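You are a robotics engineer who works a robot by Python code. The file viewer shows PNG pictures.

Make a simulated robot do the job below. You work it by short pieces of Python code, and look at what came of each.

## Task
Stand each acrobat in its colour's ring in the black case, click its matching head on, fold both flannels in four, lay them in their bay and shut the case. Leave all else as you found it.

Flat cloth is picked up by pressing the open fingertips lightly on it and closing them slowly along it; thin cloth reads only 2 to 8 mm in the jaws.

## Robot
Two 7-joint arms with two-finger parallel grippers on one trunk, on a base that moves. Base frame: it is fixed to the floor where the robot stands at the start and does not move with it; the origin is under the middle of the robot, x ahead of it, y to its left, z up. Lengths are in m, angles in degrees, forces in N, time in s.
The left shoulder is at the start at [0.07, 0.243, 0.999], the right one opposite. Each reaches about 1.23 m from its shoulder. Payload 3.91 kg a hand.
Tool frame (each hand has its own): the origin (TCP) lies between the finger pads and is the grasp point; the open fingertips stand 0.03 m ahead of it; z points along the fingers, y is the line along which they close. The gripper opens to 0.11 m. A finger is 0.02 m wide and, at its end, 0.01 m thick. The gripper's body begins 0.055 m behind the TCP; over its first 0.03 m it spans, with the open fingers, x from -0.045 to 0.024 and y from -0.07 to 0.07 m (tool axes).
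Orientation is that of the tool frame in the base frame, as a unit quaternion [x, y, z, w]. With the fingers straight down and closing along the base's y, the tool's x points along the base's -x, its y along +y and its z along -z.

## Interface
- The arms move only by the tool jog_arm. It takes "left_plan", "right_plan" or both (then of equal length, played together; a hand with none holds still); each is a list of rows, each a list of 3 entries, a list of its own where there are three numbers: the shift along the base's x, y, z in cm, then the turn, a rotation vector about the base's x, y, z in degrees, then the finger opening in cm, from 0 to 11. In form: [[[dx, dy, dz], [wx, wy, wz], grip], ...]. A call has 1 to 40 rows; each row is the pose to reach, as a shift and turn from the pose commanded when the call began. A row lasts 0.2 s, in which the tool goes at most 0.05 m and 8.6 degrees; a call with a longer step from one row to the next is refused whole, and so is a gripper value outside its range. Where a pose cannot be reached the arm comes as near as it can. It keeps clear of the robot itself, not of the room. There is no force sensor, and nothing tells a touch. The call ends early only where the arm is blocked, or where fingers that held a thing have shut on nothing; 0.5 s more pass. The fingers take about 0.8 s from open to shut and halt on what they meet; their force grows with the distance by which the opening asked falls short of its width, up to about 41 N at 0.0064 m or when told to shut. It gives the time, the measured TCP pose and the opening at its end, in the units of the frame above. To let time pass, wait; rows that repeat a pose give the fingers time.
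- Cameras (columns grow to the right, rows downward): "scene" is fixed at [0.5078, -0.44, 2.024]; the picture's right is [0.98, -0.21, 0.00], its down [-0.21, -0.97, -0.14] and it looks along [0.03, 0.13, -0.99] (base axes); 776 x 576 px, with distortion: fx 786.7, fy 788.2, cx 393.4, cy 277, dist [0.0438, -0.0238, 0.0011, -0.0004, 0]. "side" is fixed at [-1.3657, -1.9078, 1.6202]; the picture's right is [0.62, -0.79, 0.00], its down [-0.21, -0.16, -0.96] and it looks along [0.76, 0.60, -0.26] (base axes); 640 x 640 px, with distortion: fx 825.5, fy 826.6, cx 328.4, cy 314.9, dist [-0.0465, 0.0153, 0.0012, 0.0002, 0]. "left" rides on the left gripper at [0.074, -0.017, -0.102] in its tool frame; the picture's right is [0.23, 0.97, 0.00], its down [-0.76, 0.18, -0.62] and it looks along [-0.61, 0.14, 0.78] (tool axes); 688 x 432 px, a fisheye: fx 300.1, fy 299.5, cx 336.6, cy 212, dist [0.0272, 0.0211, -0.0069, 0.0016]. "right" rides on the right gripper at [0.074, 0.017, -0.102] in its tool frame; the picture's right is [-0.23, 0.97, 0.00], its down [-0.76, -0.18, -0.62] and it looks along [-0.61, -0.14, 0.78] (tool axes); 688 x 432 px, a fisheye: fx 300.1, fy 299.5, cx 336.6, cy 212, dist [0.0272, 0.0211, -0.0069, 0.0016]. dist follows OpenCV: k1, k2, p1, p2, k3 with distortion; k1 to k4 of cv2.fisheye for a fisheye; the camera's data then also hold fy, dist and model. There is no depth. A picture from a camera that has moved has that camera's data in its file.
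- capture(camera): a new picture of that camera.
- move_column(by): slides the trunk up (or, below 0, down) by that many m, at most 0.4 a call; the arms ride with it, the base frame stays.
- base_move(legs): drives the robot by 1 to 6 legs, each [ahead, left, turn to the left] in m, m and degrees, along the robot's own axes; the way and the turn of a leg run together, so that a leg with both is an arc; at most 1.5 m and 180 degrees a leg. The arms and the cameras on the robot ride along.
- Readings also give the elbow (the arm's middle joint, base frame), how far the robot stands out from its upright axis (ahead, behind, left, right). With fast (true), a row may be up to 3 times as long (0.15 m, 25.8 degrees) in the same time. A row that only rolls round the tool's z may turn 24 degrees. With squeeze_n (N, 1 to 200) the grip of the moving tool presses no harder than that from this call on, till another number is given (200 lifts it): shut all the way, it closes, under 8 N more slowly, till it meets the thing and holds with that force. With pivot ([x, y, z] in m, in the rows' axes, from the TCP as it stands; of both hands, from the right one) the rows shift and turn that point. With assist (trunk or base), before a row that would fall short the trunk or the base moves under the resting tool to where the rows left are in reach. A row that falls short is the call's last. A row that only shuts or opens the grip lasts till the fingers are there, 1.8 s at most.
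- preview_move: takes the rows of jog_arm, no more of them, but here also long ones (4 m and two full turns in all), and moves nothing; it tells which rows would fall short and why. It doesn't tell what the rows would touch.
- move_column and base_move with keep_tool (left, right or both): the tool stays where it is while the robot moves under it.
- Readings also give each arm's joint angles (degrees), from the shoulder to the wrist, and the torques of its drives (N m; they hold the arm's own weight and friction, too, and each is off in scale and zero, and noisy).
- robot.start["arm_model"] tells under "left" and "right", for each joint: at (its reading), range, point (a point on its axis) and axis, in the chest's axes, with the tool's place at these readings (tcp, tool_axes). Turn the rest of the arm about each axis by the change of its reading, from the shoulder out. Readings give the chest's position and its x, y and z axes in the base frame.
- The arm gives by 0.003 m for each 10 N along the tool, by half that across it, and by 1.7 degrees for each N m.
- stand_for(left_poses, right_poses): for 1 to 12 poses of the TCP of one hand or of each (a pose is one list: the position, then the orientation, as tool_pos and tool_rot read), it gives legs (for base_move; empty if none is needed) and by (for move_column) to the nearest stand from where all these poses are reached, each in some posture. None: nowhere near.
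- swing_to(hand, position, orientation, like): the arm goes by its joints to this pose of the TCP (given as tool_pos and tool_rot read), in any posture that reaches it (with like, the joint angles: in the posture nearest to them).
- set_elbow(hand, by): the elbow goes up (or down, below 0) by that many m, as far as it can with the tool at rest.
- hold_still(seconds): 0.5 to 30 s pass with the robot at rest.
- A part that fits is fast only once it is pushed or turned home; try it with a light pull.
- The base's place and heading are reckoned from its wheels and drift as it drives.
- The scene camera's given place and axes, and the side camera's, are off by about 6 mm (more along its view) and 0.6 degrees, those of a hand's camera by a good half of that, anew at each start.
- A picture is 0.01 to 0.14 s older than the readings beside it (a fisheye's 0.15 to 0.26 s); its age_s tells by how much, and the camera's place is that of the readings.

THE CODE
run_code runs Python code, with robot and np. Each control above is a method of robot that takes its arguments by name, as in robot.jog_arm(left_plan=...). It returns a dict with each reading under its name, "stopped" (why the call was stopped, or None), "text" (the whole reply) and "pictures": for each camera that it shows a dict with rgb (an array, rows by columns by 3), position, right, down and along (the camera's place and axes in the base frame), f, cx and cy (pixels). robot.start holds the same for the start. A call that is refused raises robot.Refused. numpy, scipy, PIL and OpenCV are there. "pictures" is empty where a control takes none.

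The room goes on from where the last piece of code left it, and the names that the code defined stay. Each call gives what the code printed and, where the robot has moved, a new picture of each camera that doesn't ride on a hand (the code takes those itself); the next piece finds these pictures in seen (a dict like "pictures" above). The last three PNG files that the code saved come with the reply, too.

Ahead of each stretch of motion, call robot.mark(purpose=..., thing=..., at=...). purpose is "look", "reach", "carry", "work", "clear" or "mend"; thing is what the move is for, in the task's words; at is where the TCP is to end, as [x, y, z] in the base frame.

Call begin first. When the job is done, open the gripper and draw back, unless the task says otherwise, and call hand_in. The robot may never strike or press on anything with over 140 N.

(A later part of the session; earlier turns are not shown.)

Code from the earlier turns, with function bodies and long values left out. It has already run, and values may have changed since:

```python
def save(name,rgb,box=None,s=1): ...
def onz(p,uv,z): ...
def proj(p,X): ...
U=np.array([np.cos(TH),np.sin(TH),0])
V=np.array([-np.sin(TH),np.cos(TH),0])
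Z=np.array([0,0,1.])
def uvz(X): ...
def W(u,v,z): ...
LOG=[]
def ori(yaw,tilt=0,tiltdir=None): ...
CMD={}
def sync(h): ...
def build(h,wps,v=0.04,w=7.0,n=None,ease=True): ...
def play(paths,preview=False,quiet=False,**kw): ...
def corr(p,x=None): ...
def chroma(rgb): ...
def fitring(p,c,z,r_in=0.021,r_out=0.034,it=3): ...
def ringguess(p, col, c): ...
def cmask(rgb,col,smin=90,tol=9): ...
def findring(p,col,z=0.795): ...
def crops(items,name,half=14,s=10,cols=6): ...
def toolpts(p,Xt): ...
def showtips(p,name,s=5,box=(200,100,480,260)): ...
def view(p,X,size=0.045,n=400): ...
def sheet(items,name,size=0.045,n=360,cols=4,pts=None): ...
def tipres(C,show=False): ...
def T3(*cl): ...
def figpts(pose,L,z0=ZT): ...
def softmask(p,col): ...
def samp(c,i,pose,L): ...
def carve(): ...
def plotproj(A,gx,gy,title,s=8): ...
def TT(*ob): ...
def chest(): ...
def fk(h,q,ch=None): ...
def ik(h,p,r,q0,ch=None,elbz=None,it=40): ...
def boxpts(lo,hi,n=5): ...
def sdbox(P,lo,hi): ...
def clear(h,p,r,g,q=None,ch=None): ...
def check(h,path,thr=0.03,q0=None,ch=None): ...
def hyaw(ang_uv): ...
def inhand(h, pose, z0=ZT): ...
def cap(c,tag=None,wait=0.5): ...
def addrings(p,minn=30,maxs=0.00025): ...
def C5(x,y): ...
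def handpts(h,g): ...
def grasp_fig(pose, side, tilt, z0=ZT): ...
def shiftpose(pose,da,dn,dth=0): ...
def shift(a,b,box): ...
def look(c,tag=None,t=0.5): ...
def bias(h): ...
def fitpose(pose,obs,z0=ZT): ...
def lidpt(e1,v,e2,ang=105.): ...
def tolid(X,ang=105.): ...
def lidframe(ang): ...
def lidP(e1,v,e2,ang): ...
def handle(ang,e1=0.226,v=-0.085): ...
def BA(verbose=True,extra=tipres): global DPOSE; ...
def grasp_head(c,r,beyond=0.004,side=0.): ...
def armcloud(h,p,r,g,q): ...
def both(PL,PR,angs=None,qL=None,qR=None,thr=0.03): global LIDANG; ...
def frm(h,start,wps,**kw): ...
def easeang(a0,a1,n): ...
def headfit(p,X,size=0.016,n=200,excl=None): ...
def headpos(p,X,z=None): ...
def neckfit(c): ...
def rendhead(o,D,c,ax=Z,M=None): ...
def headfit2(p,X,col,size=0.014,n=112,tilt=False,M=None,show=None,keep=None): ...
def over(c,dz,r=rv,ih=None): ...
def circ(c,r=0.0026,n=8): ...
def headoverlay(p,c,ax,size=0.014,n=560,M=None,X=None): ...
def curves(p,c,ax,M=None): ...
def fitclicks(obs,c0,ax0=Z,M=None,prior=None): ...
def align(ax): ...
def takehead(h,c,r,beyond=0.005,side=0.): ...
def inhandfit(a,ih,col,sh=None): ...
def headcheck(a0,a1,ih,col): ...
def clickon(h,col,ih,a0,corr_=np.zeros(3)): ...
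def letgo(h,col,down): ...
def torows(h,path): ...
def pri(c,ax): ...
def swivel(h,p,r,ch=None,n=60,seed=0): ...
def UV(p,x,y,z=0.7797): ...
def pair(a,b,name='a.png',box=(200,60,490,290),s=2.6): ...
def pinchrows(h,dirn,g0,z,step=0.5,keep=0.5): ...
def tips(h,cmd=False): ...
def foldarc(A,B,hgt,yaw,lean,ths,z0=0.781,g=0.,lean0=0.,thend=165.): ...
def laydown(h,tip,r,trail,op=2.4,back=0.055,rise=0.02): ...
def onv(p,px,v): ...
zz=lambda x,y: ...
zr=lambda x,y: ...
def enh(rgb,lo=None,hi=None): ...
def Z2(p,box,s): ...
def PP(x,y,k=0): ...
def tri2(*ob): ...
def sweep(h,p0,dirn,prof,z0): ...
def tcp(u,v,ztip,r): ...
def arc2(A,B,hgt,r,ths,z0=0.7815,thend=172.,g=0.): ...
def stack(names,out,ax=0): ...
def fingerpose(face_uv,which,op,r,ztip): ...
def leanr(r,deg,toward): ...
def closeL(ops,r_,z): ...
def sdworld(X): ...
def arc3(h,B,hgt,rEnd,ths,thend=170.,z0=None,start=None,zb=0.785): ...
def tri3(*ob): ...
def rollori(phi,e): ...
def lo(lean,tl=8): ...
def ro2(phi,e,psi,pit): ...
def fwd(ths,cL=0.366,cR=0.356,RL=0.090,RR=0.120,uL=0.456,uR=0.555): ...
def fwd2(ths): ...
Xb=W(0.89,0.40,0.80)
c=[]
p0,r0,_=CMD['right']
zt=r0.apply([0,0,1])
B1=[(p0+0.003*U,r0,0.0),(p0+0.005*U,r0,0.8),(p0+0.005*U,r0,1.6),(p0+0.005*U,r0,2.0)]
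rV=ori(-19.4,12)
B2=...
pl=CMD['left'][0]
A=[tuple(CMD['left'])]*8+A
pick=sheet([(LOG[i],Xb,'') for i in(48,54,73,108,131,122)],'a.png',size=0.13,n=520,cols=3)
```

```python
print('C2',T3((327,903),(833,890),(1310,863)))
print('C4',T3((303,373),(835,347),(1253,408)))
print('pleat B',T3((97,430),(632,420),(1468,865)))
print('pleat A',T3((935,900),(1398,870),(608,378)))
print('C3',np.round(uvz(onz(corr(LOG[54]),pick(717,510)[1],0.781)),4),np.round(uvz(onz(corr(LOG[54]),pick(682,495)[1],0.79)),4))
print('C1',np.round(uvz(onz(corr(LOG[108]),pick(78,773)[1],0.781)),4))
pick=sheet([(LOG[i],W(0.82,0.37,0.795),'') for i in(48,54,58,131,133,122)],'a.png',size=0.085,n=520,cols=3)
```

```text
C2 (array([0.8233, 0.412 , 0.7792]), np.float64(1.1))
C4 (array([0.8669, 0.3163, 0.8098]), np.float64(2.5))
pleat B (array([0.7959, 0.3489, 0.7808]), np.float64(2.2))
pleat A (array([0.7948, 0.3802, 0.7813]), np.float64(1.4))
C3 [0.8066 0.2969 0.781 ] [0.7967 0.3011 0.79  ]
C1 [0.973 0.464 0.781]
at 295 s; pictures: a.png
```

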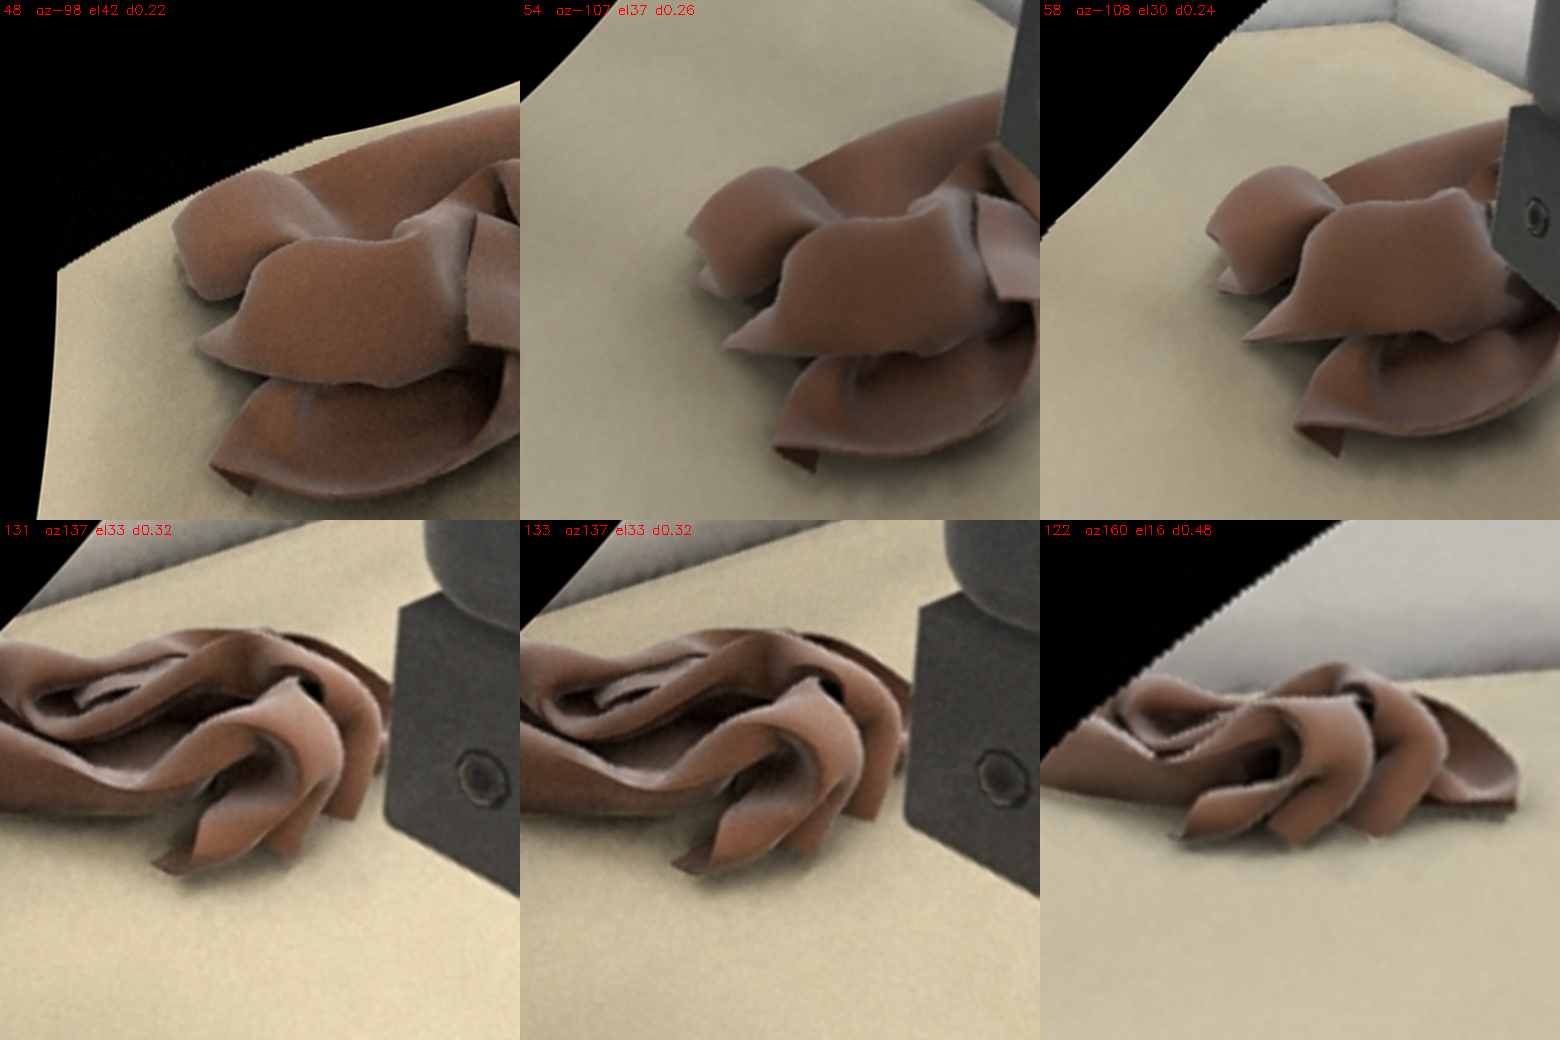

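```python
rV=ori(-19.4,10)
B2=frm('right',B1[-1],[(p0+0.005*U-0.045*zt,r0,2.4,0.015),(W(0.68,0.29,0.91),ori(20,0),3.5),(W(0.785,0.305,0.905),rV,4.5)])
rVL=ori(-50,18)
A=build('left',[(pl+0.035*Z-0.004*V,None,None,0.02),(W(0.50,0.36,0.91),ori(-25,14),4.5),(W(0.76,0.475,0.91),rVL,4.5)],n=16)
A=[tuple(CMD['left'])]*7+A
qL,qR=both(A,B1+B2,thr=0.04);r=play({'left':A,'right':B1+B2},preview=True)
```

```text
23 rows ik err 0.0001 [ 31.  16. -21.  84.  34. -92. -30.] [  66.   19.  -88.   80. -122.   79.  -97.] elbows [0.2237 0.4837 0.9714] [ 0.646  -0.1743  1.1913] {'l:fing/table': (0.014, 0), 'r:fing/table': (0.015, 3), 'r:body/table': (0.035, 0), 'arms': (0.044, 21)}
every row is in reach
at 295 s; pictures: scene, side
```

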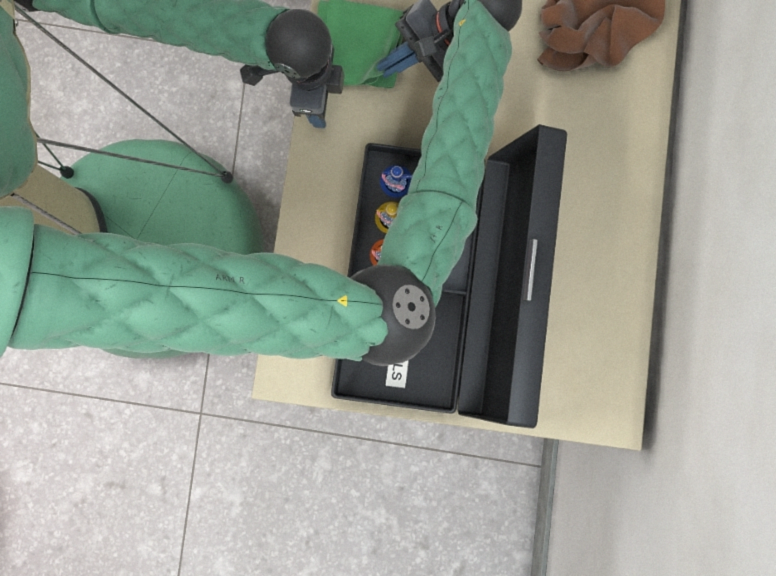

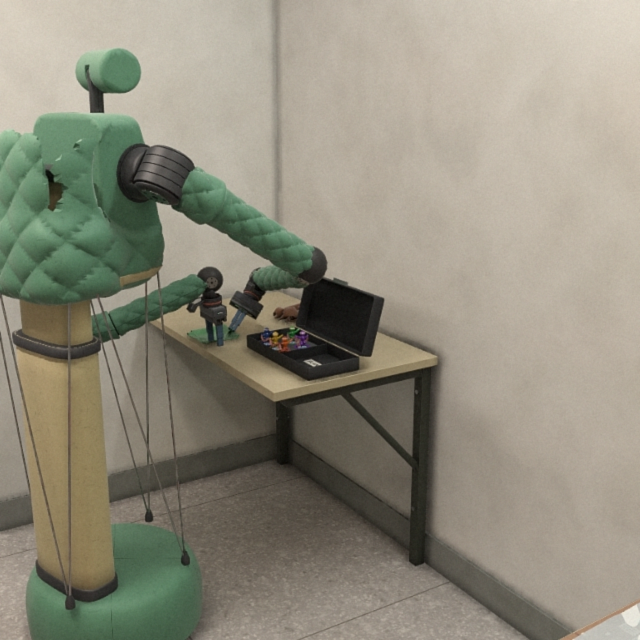

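```python
BB=B1+B2
robot.mark(purpose='clear',thing='green flannel',at=[float(x) for x in BB[7][0]])
play({'left':A[:8],'right':BB[:8]},quiet=True)
pG=cap('right','g-done',wait=0);pGL=cap('left','g-done',wait=0)
robot.mark(purpose='reach',thing='brown flannel',at=[float(x) for x in BB[-1][0]])
play({'left':A[8:],'right':BB[8:]})
pL=look('left','b-pre');pR=cap('right','b-pre',wait=0)
save('l.png',pL['rgb'],None,2);save('r.png',pR['rgb'],None,2);pair(pGL,pG,'g.png',box=(200,20,620,290),s=1.8)
```

```text
left pos [0.8746, 0.1949, 0.9093] uvz [0.7602 0.4743 0.9093] err mm [-0.  -0.7 -0.7] deg [0.  0.4 0.4] grip 0.044
   q [30.3, 16.2, -20.2, 85.4, 34.1, -93.0, -28.9] elbow uvz [0.2168 0.4803 0.97  ] tau [37.37, 4.06, 8.91, 16.1, 0.07, 0.35, 0.22]
right pos [0.841, 0.0268, 0.9051] uvz [0.7843 0.3046 0.9051] err mm [-0.7 -0.1  0.1] deg [-0.4 -0.1 -0.4] grip 0.0456
   q [66.2, 19.3, -88.2, 81.5, -122.2, 79.8, -94.9] elbow uvz [ 0.646  -0.1817  1.194 ] tau [36.11, -3.81, 14.52, 4.94, -0.2, -0.22, 0.02]
at 302 s; pictures: scene, side, l.png, r.png, g.png
```

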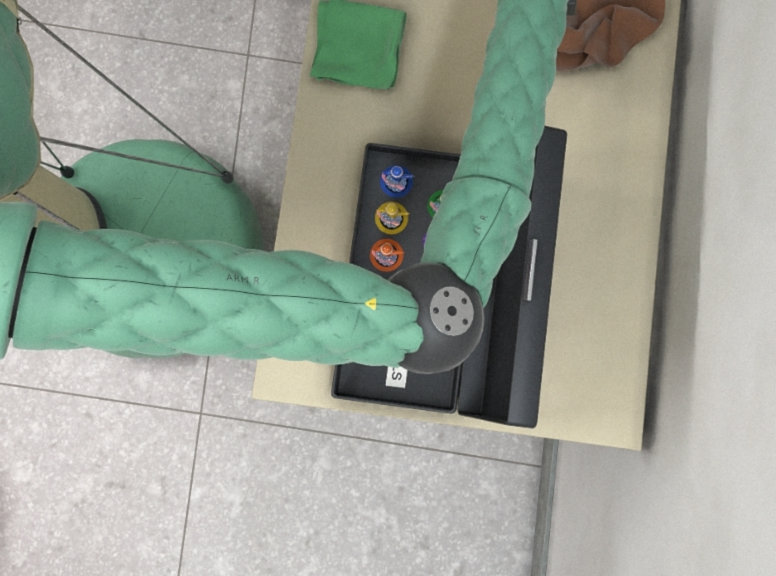

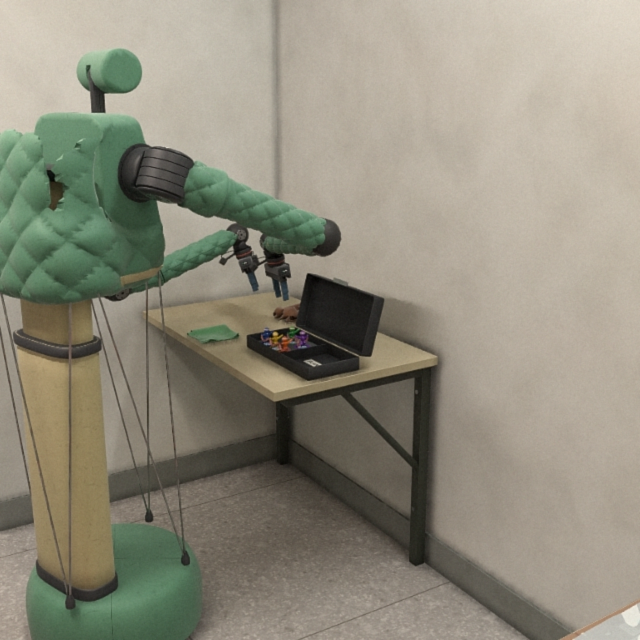

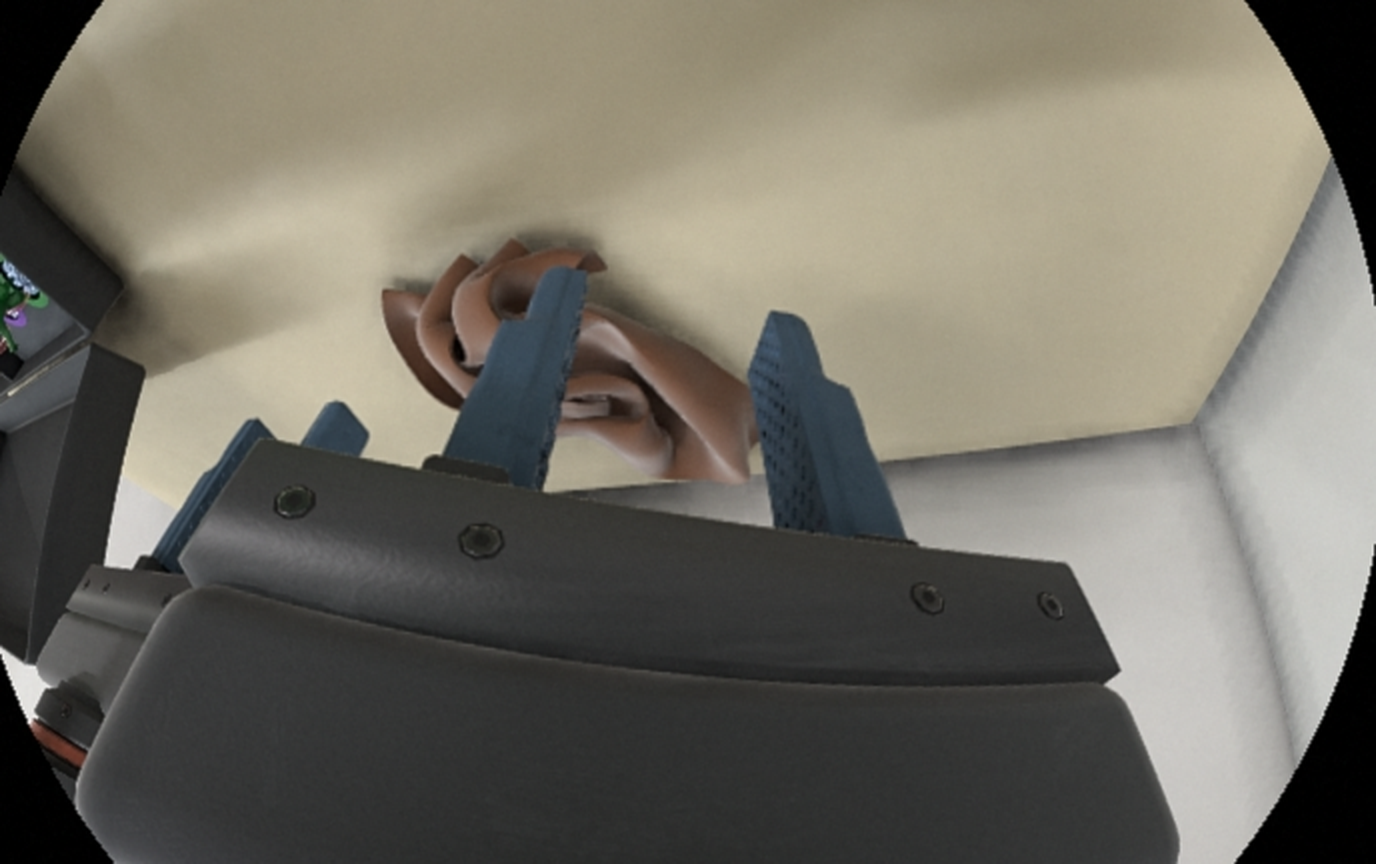

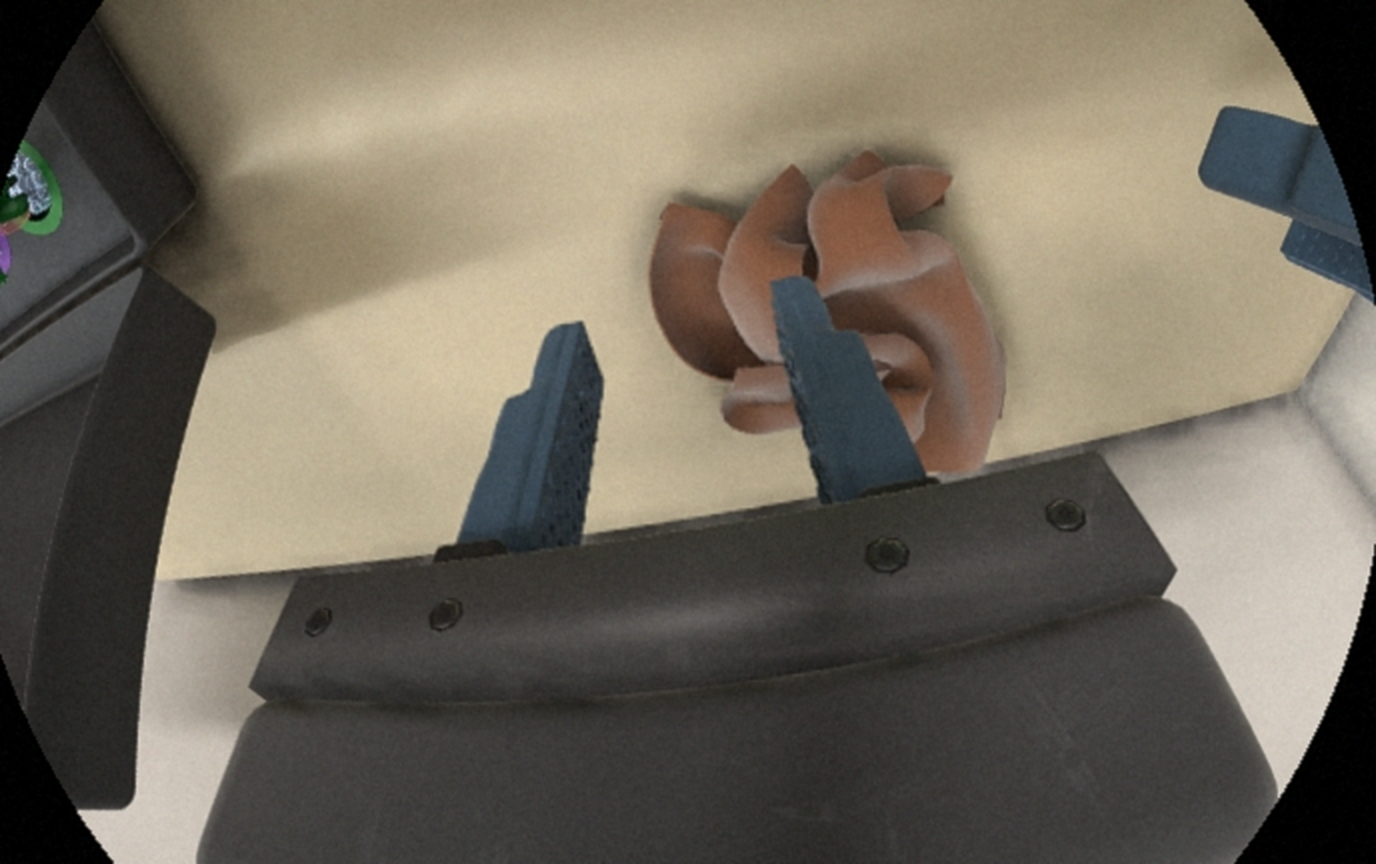

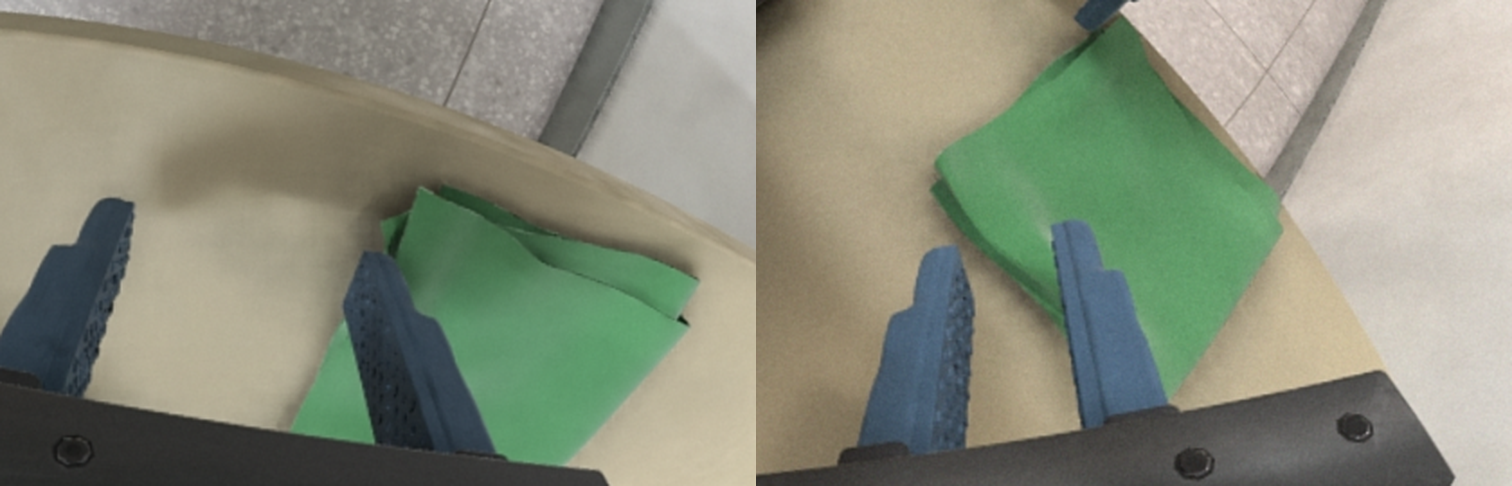

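```python
iL,iR=pL['i'],pR['i'];print(iL,iR)
X3=W(0.815,0.305,0.79);X2=W(0.815,0.402,0.795)
pick=sheet([(LOG[i],X3,'C3') for i in(iR,iL,48,58)]+[(LOG[i],X2,'C2') for i in(iR,iL,131,108)],'a.png',size=0.04,n=400,cols=4)
save('b.png',pR['rgb'],(315,65,515,245),7)
```

```text
158 159
at 302 s; pictures: a.png, b.png
```

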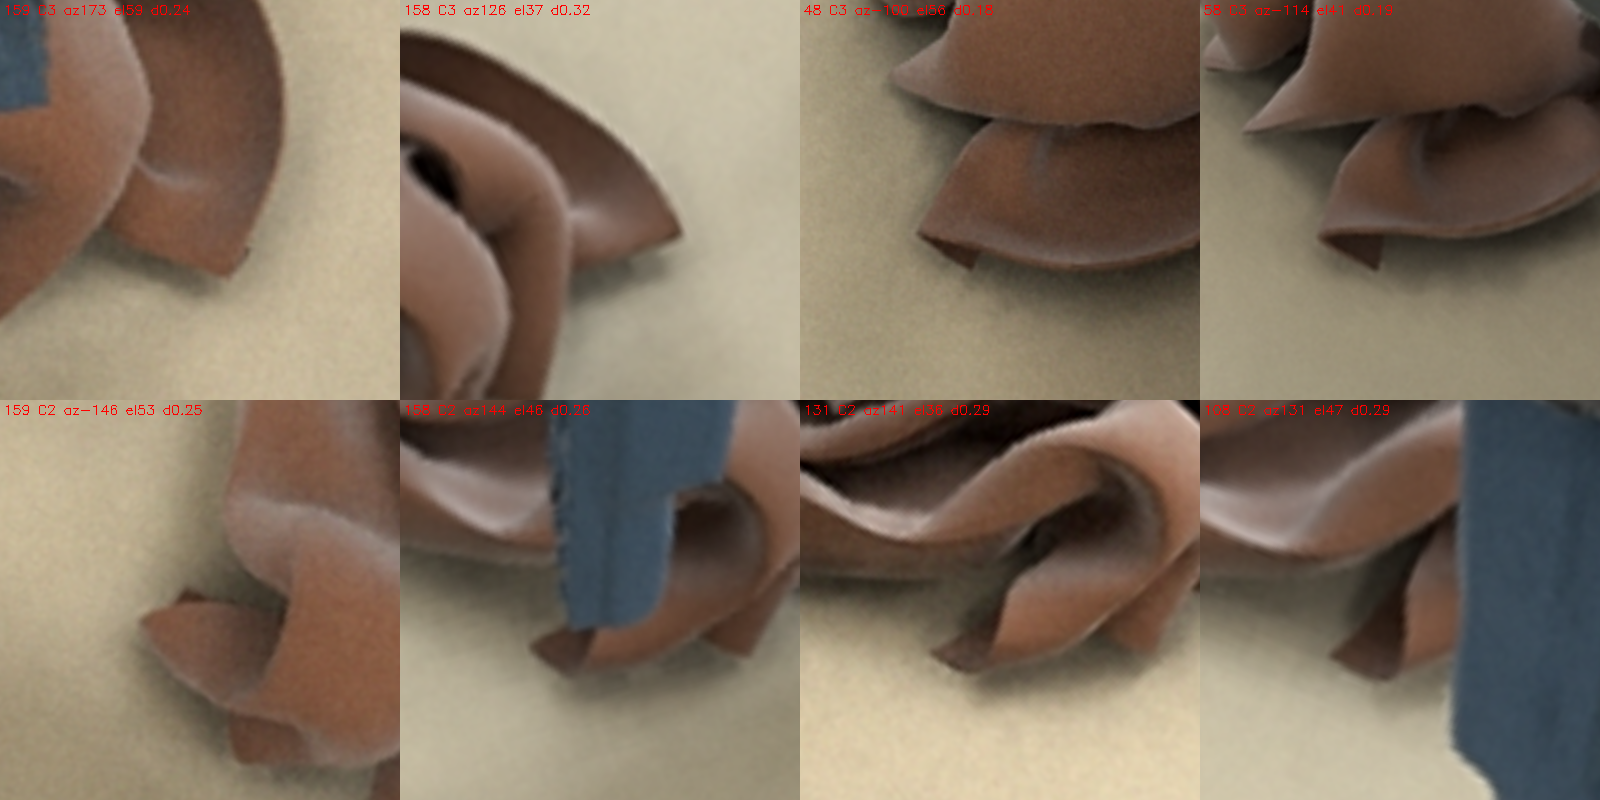

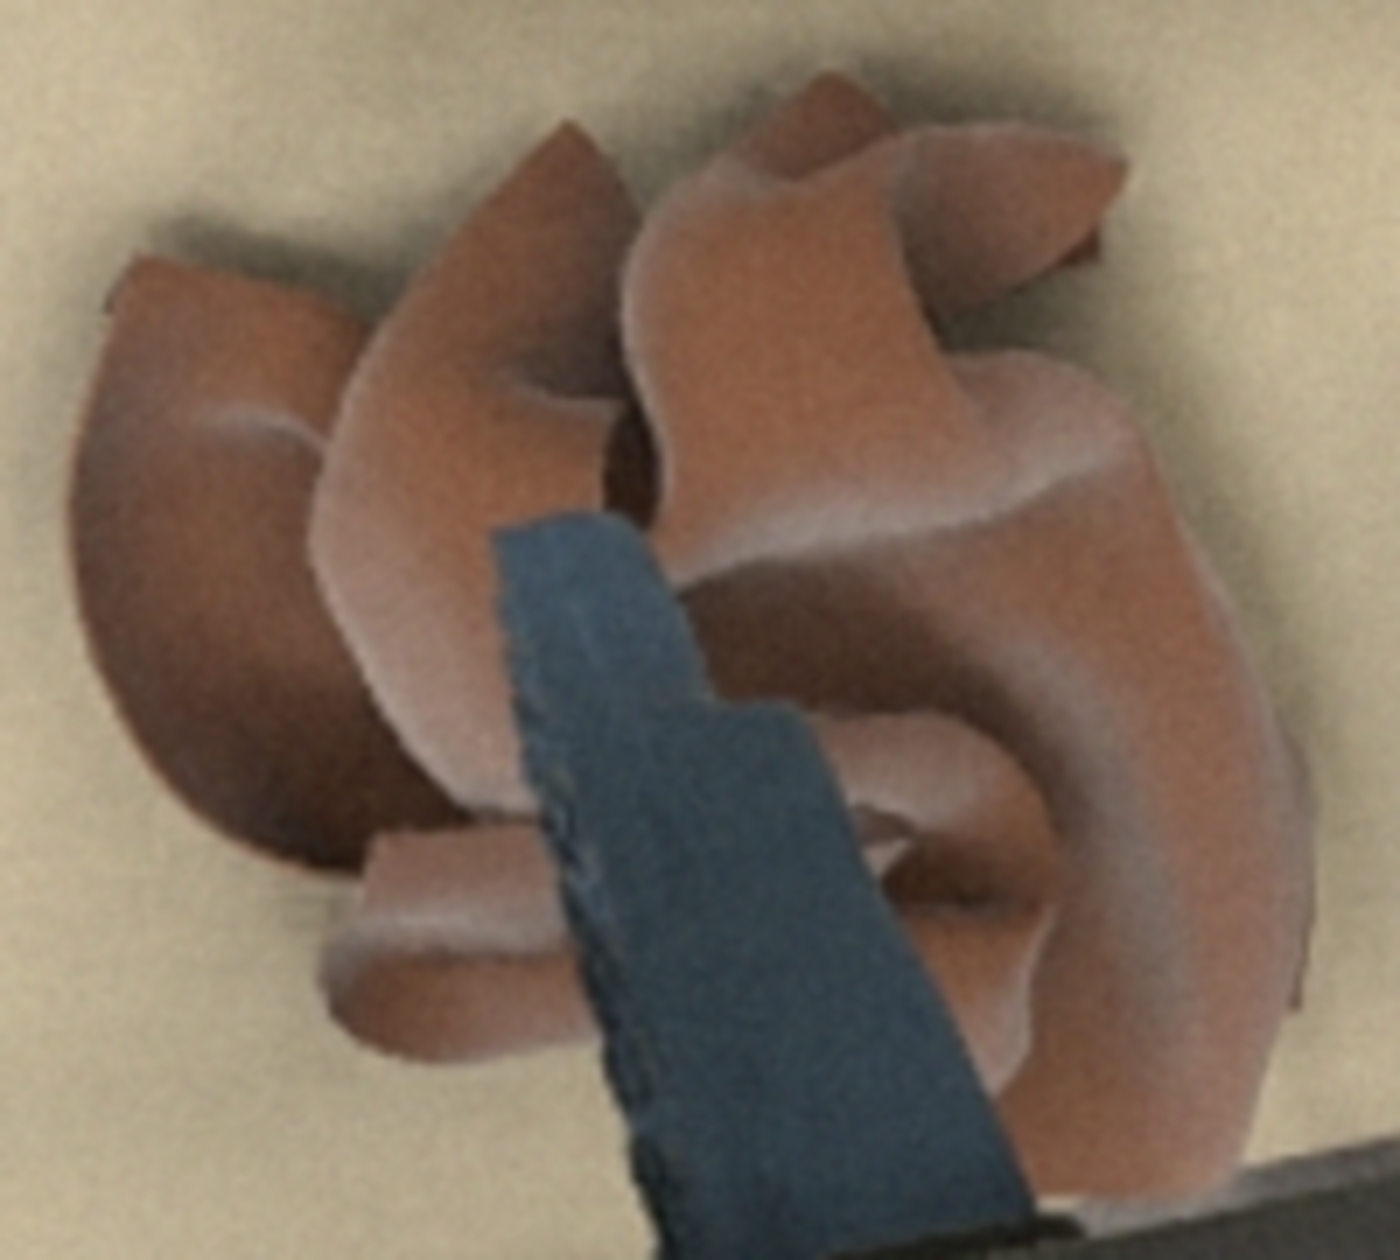

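```python
print('apex3',T3((226,277),(682,233),(920,232),(1321,238)))
print('tip3',T3((249,252),(973,268),(1378,269)))
for xy in [(255,230),(272,190),(284,130)]:
    print([np.round(uvz(onz(corr(pR),pick(*xy)[1],z)),4).tolist() for z in(0.79,0.80)])
for xy in [(990,262),(1060,270),(1130,262)]:
    print([np.round(uvz(onz(corr(LOG[48]),pick(*xy)[1],z)),4).tolist() for z in(0.79,0.80)])
print('pleatB edge',[np.round(uvz(onz(corr(pR),pick(*xy)[1],0.805)),4).tolist() for xy in[(105,225),(138,165),(150,110)]])
```

```text
apex3 (array([0.7977, 0.302 , 0.7881]), np.float64(1.4))
tip3 (array([0.8071, 0.2961, 0.7812]), np.float64(1.5))
[[0.8068, 0.2951, 0.79], [0.8012, 0.2964, 0.8]]
[[0.8155, 0.2903, 0.79], [0.8095, 0.2918, 0.8]]
[[0.8297, 0.2856, 0.79], [0.8229, 0.2873, 0.8]]
[[0.8107, 0.2913, 0.79], [0.8099, 0.2856, 0.8]]
[[0.8236, 0.2873, 0.79], [0.8219, 0.2819, 0.8]]
[[0.8371, 0.2868, 0.79], [0.8346, 0.2814, 0.8]]
pleatB edge [[0.8029, 0.324, 0.805], [0.8151, 0.3168, 0.805], [0.8275, 0.3132, 0.805]]
at 302 s; pictures: none, as the robot has not moved
```

```python
nrm=np.cos(np.radians(65))*U+np.sin(np.radians(65))*V
rC=leanr(ori(-44.4,6),3,-nrm)
gC=fingerpose((0.816,0.309),nrm,2.9,rC,0.7825)
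rH=ori(-19.4,70)
Bd=build('right',[(gC+0.035*Z,rC,2.9,0.02),(gC+0.01*Z,rC,2.9,0.012),(gC,rC,2.9,0.005)])
Bc=[(fingerpose((0.816,0.309),nrm,g,rC,0.7820)-nrm*(2.9-g)/100*0.2,rC,g) for g in(2.4,1.9,1.4,0.9,0.45,0,0)]
A=build('left',[(W(0.55,0.48,0.945),rH,6.0)],n=len(Bd)+len(Bc))
qL,qR=both(A,Bd+Bc,thr=0.05);r=play({'left':A,'right':Bd+Bc},preview=True)
```

```text
16 rows ik err 0.0002 [ -9.  11.   2. 119.  34. -43. -22.] [  59.   15.  -85.   68. -123.   74.  -79.] elbows [-0.0892  0.3401  0.8724] [ 0.6207 -0.1487  1.1368] {'r:fing/table': (0.001, 8), 'r:forearm/lid': (0.02, 8), 'arms': (0.047, 3)}
every row is in reach
at 302 s; pictures: scene, side
```

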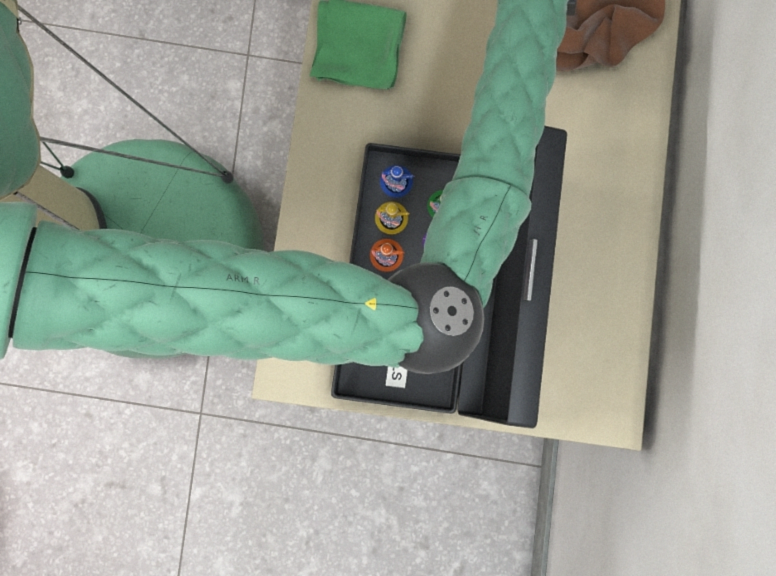

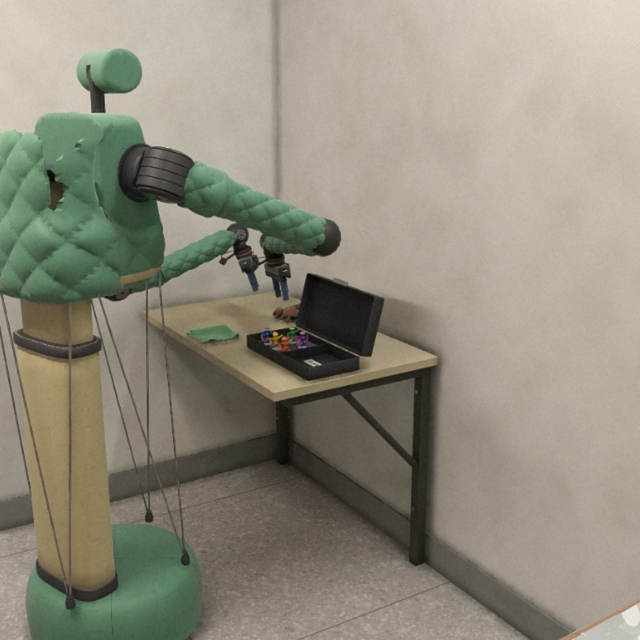

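```python
rC=leanr(ori(-44.4,15),1,-nrm)
gC=fingerpose((0.818,0.308),nrm,2.9,rC,0.7845)
Bd=build('right',[(gC+0.035*Z,rC,2.9,0.02),(gC+0.01*Z,rC,2.9,0.012),(gC,rC,2.9,0.005)])
Bc=[(fingerpose((0.818,0.308),nrm,g,rC,0.7835)-nrm*(2.9-g)/100*0.2,rC,g) for g in(2.4,1.9,1.4,0.9,0.45,0,0)]
A=build('left',[(W(0.55,0.48,0.945),rH,6.0)],n=len(Bd)+len(Bc))
qL,qR=both(A,Bd+Bc,thr=0.05);r=play({'left':A,'right':Bd+Bc},preview=True)
if 'every row' in r['text']:
    robot.mark(purpose='reach',thing='brown flannel',at=[float(x) for x in gC])
    play({'left':A[:len(Bd)],'right':Bd})
    pR0=cap('right','b-down',wait=0.2);pL0=cap('left','b-down',wait=0);pair(pL0,pR0,'a.png',box=(200,60,490,290))
```

```text
16 rows ik err 0.0002 [ -9.  11.   2. 119.  34. -43. -22.] [  61.   14.  -88.   69. -130.   77.  -74.] elbows [-0.0892  0.3401  0.8724] [ 0.6225 -0.1341  1.1431] {'r:fing/table': (0.002, 9), 'r:forearm/lid': (0.039, 9), 'arms': (0.041, 3)}
every row is in reach
left pos [0.7631, 0.2378, 0.93] uvz [0.6408 0.4778 0.93  ] err mm [-0.2  0.   0.2] deg [-0.2  0.3  0.1] grip 0.053
   q [7.0, 16.4, -5.9, 109.9, 32.4, -68.3, -21.7] elbow uvz [0.0301 0.4262 0.892 ] tau [20.99, 7.66, 7.14, 16.92, 0.22, 0.71, -0.01]
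right pos [0.8574, 0.014, 0.8136] uvz [0.8041 0.298  0.8136] err mm [-0.4  0.5  0.4] deg [-0.2 -0.1 -0.3] grip 0.0306
   q [61.2, 15.2, -89.0, 71.2, -130.5, 78.1, -72.3] elbow uvz [ 0.6212 -0.1502  1.147 ] tau [35.39, -3.38, 12.79, 5.85, -0.42, -0.19, 0.13]
at 305 s; pictures: scene, side, a.png
```

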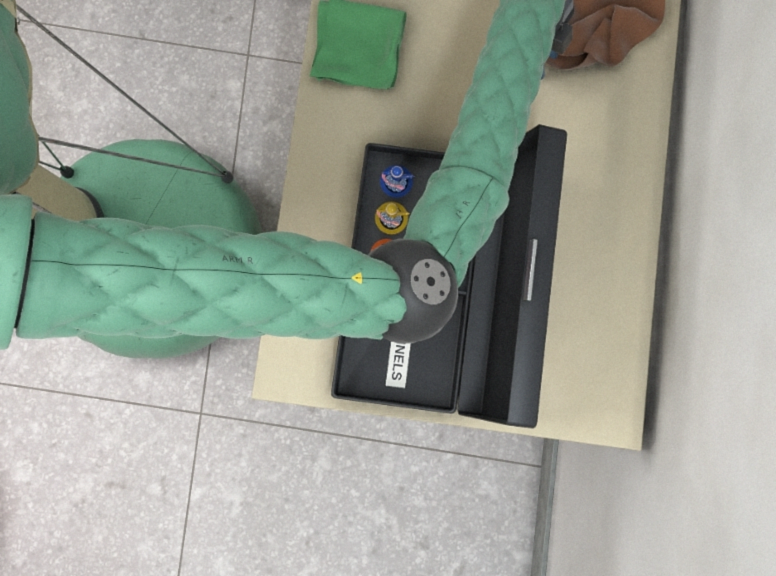

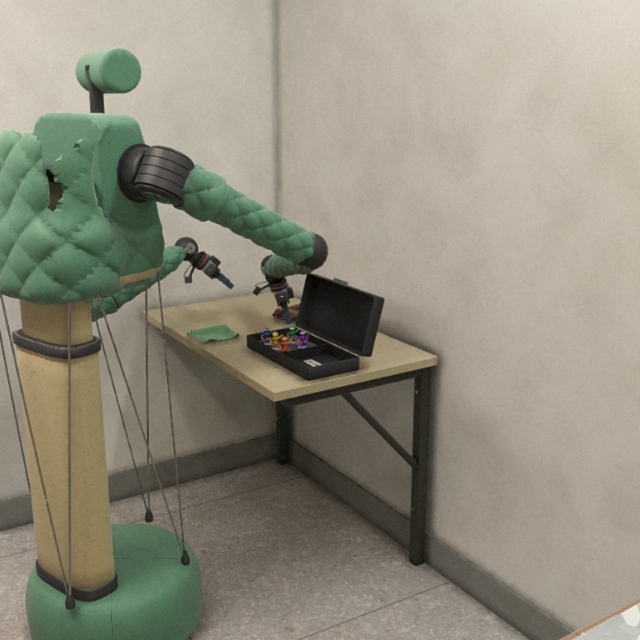

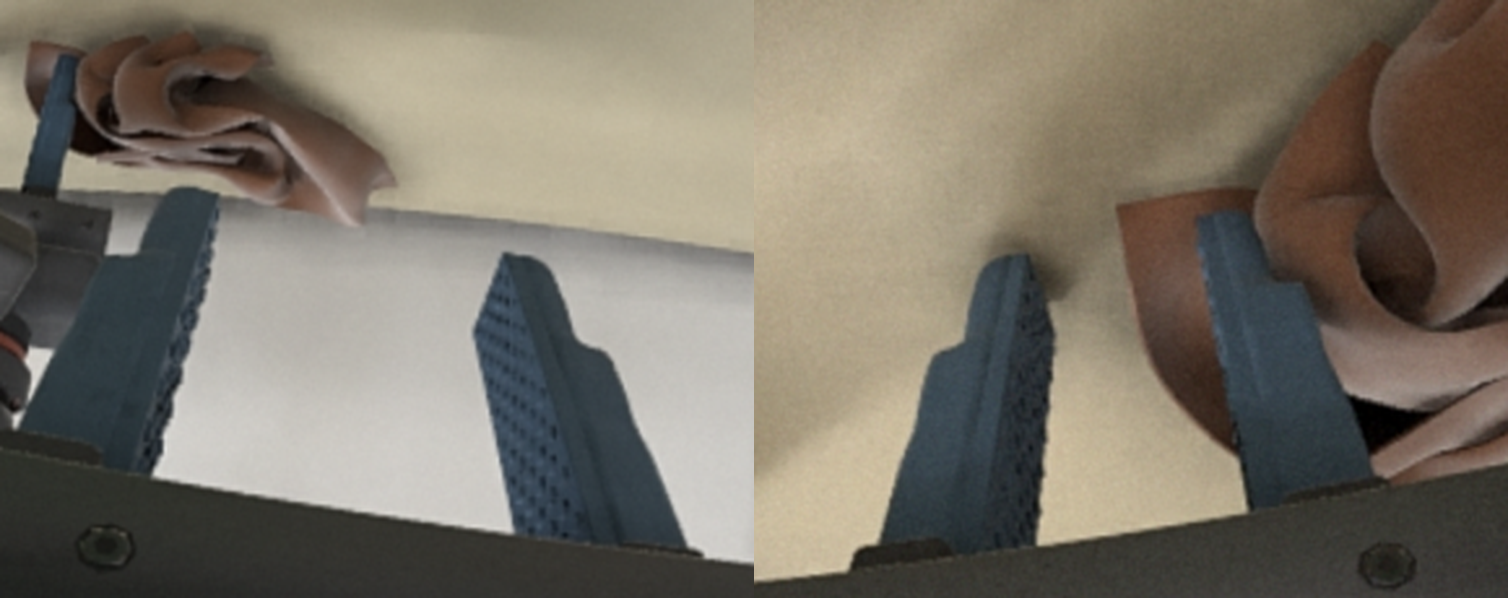

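```python
play({'left':A[len(Bd):],'right':Bc})
pR=look('right','b-pinch');save('a.png',pR['rgb'],(250,60,490,260),5)
```

```text
left pos [0.6784, 0.2698, 0.9449] uvz [0.5503 0.4798 0.9449] err mm [ 0.2 -0.3 -0.1] deg [-0.   0.3 -0.2] grip 0.059
   q [-9.0, 10.9, 2.9, 119.8, 34.6, -43.8, -22.5] elbow uvz [-0.0926  0.3353  0.873 ] tau [9.9, 4.93, 3.88, 17.81, 0.12, 0.96, 0.07]
right pos [0.8636, 0.0201, 0.8133] uvz [0.8079 0.3058 0.8133] err mm [-0.3  0.4  0.8] deg [-0.3 -0.  -0.3] grip 0.0019
   q [61.4, 13.9, -89.0, 69.2, -130.1, 77.9, -73.1] elbow uvz [ 0.6203 -0.1388  1.148 ] tau [35.18, -3.82, 12.93, 6.36, -0.21, -0.13, 0.17]
at 307 s; pictures: scene, side, a.png
```

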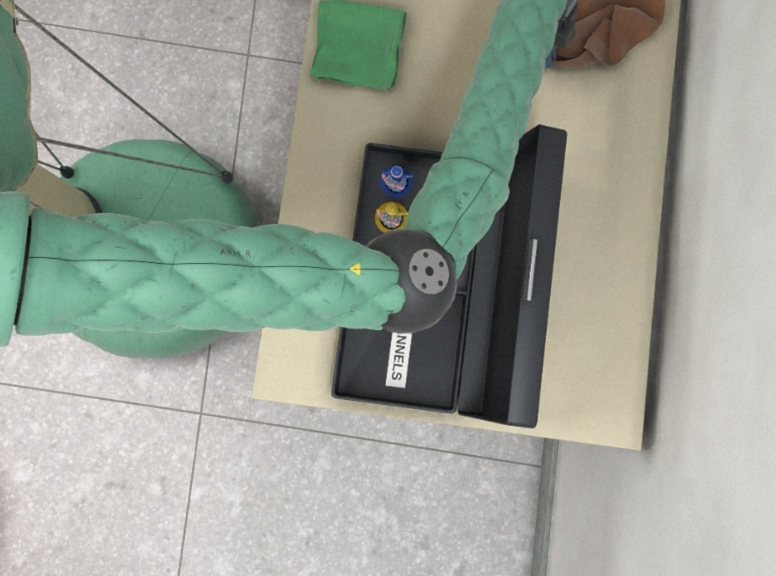

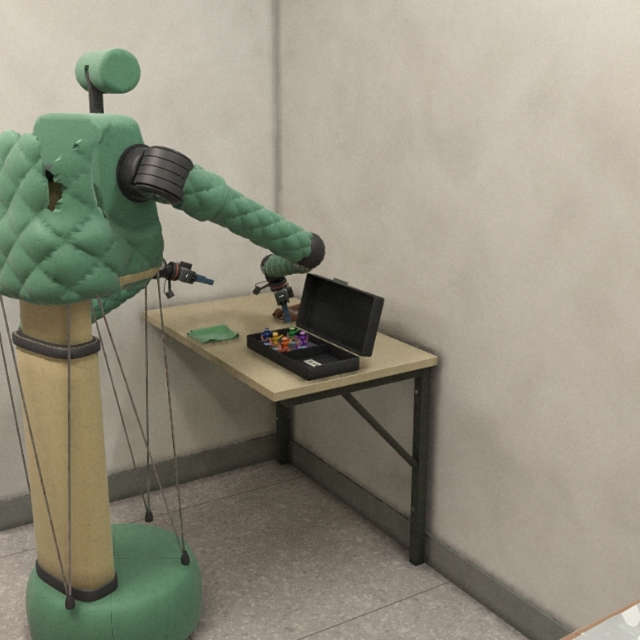

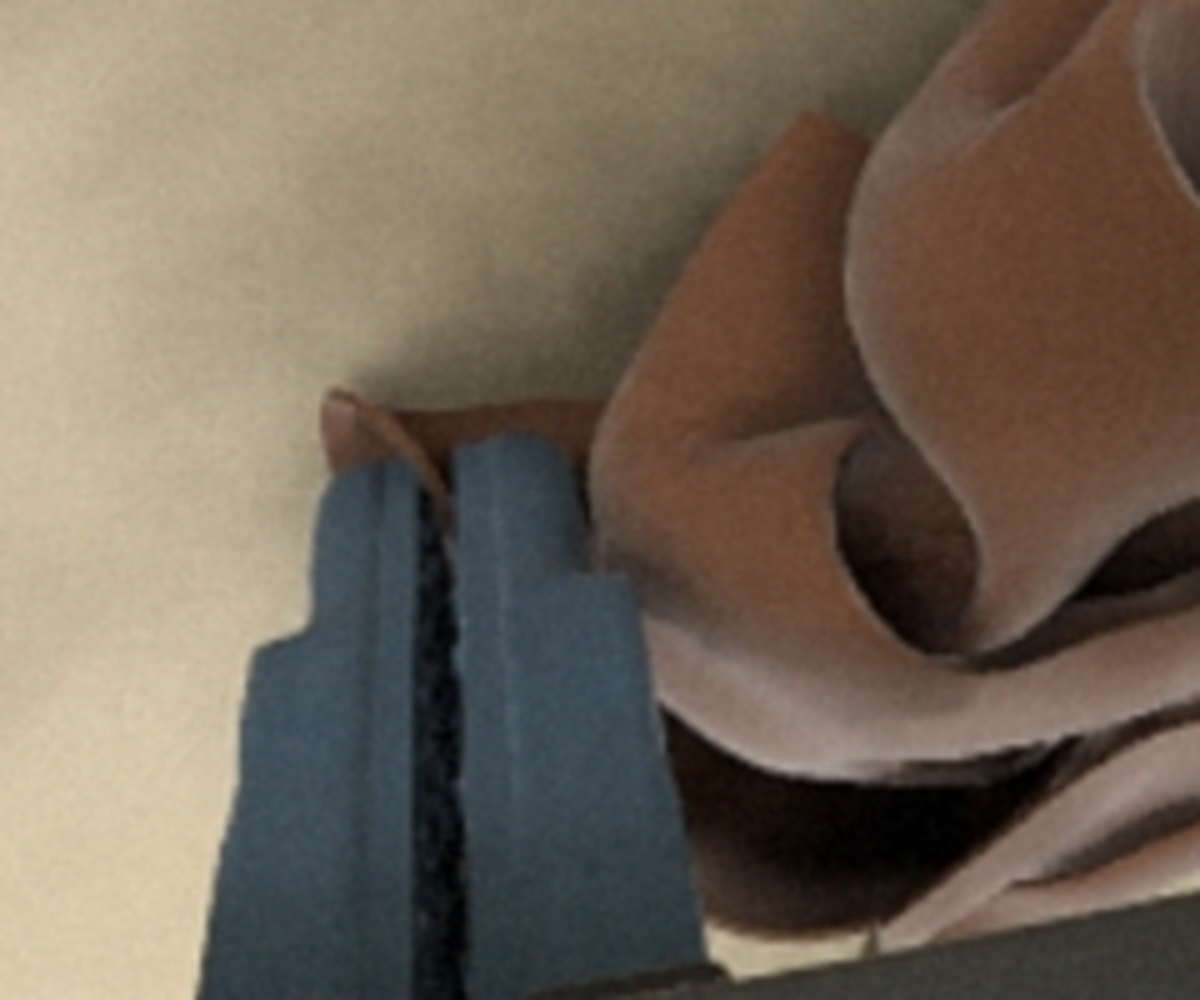

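```python
rU=ori(-19.4,5)
pU=tcp(0.745,0.455,1.18,rU)
B=build('right',[(W(0.79,0.31,0.90),None,0,0.025),(W(0.765,0.38,1.08),ori(-28,9),0,0.035),(pU,rU,0,0.03)])
qL,qR=both([tuple(CMD['left'])],B,thr=0.05);r=play({'right':B},preview=True)
if 'every row' in r['text']:
    robot.mark(purpose='work',thing='brown flannel',at=[float(x) for x in pU])
    play({'right':B})
    pL=look('left','b-hang',t=1.0);pR=cap('right','b-hang',wait=0);pD=cap('side',wait=0)
    save('l.png',pL['rgb'],None,2);save('r.png',pR['rgb'],None,2);save('a.png',pD['rgb'],(165,170,315,340),6)
```

```text
16 rows ik err 0.0002 [ -9.  11.   3. 119.  34. -43. -23.] [  81.    6.  -77.   75. -107.   98.  -94.] elbows [-0.0876  0.3369  0.8706] [ 0.6595 -0.0365  1.3304] {'r:fing/table': (0.013, 0), 'r:forearm/lid': (0.046, 0), 'arms': (0.116, 2)}
every row is in reach
right pos [0.8519, 0.1825, 1.2101] uvz [0.7429 0.4551 1.2101] err mm [ 0.5 -0.1  0.2] deg [-0.   0.1 -0.5] grip 0.0019
   q [81.4, 5.5, -76.8, 75.5, -106.9, 99.3, -93.0] elbow uvz [ 0.6582 -0.0417  1.331 ] tau [38.88, -5.05, 15.06, 2.61, -0.2, -0.18, 0.02]
at 313 s; pictures: scene, side, l.png, r.png, a.png
```

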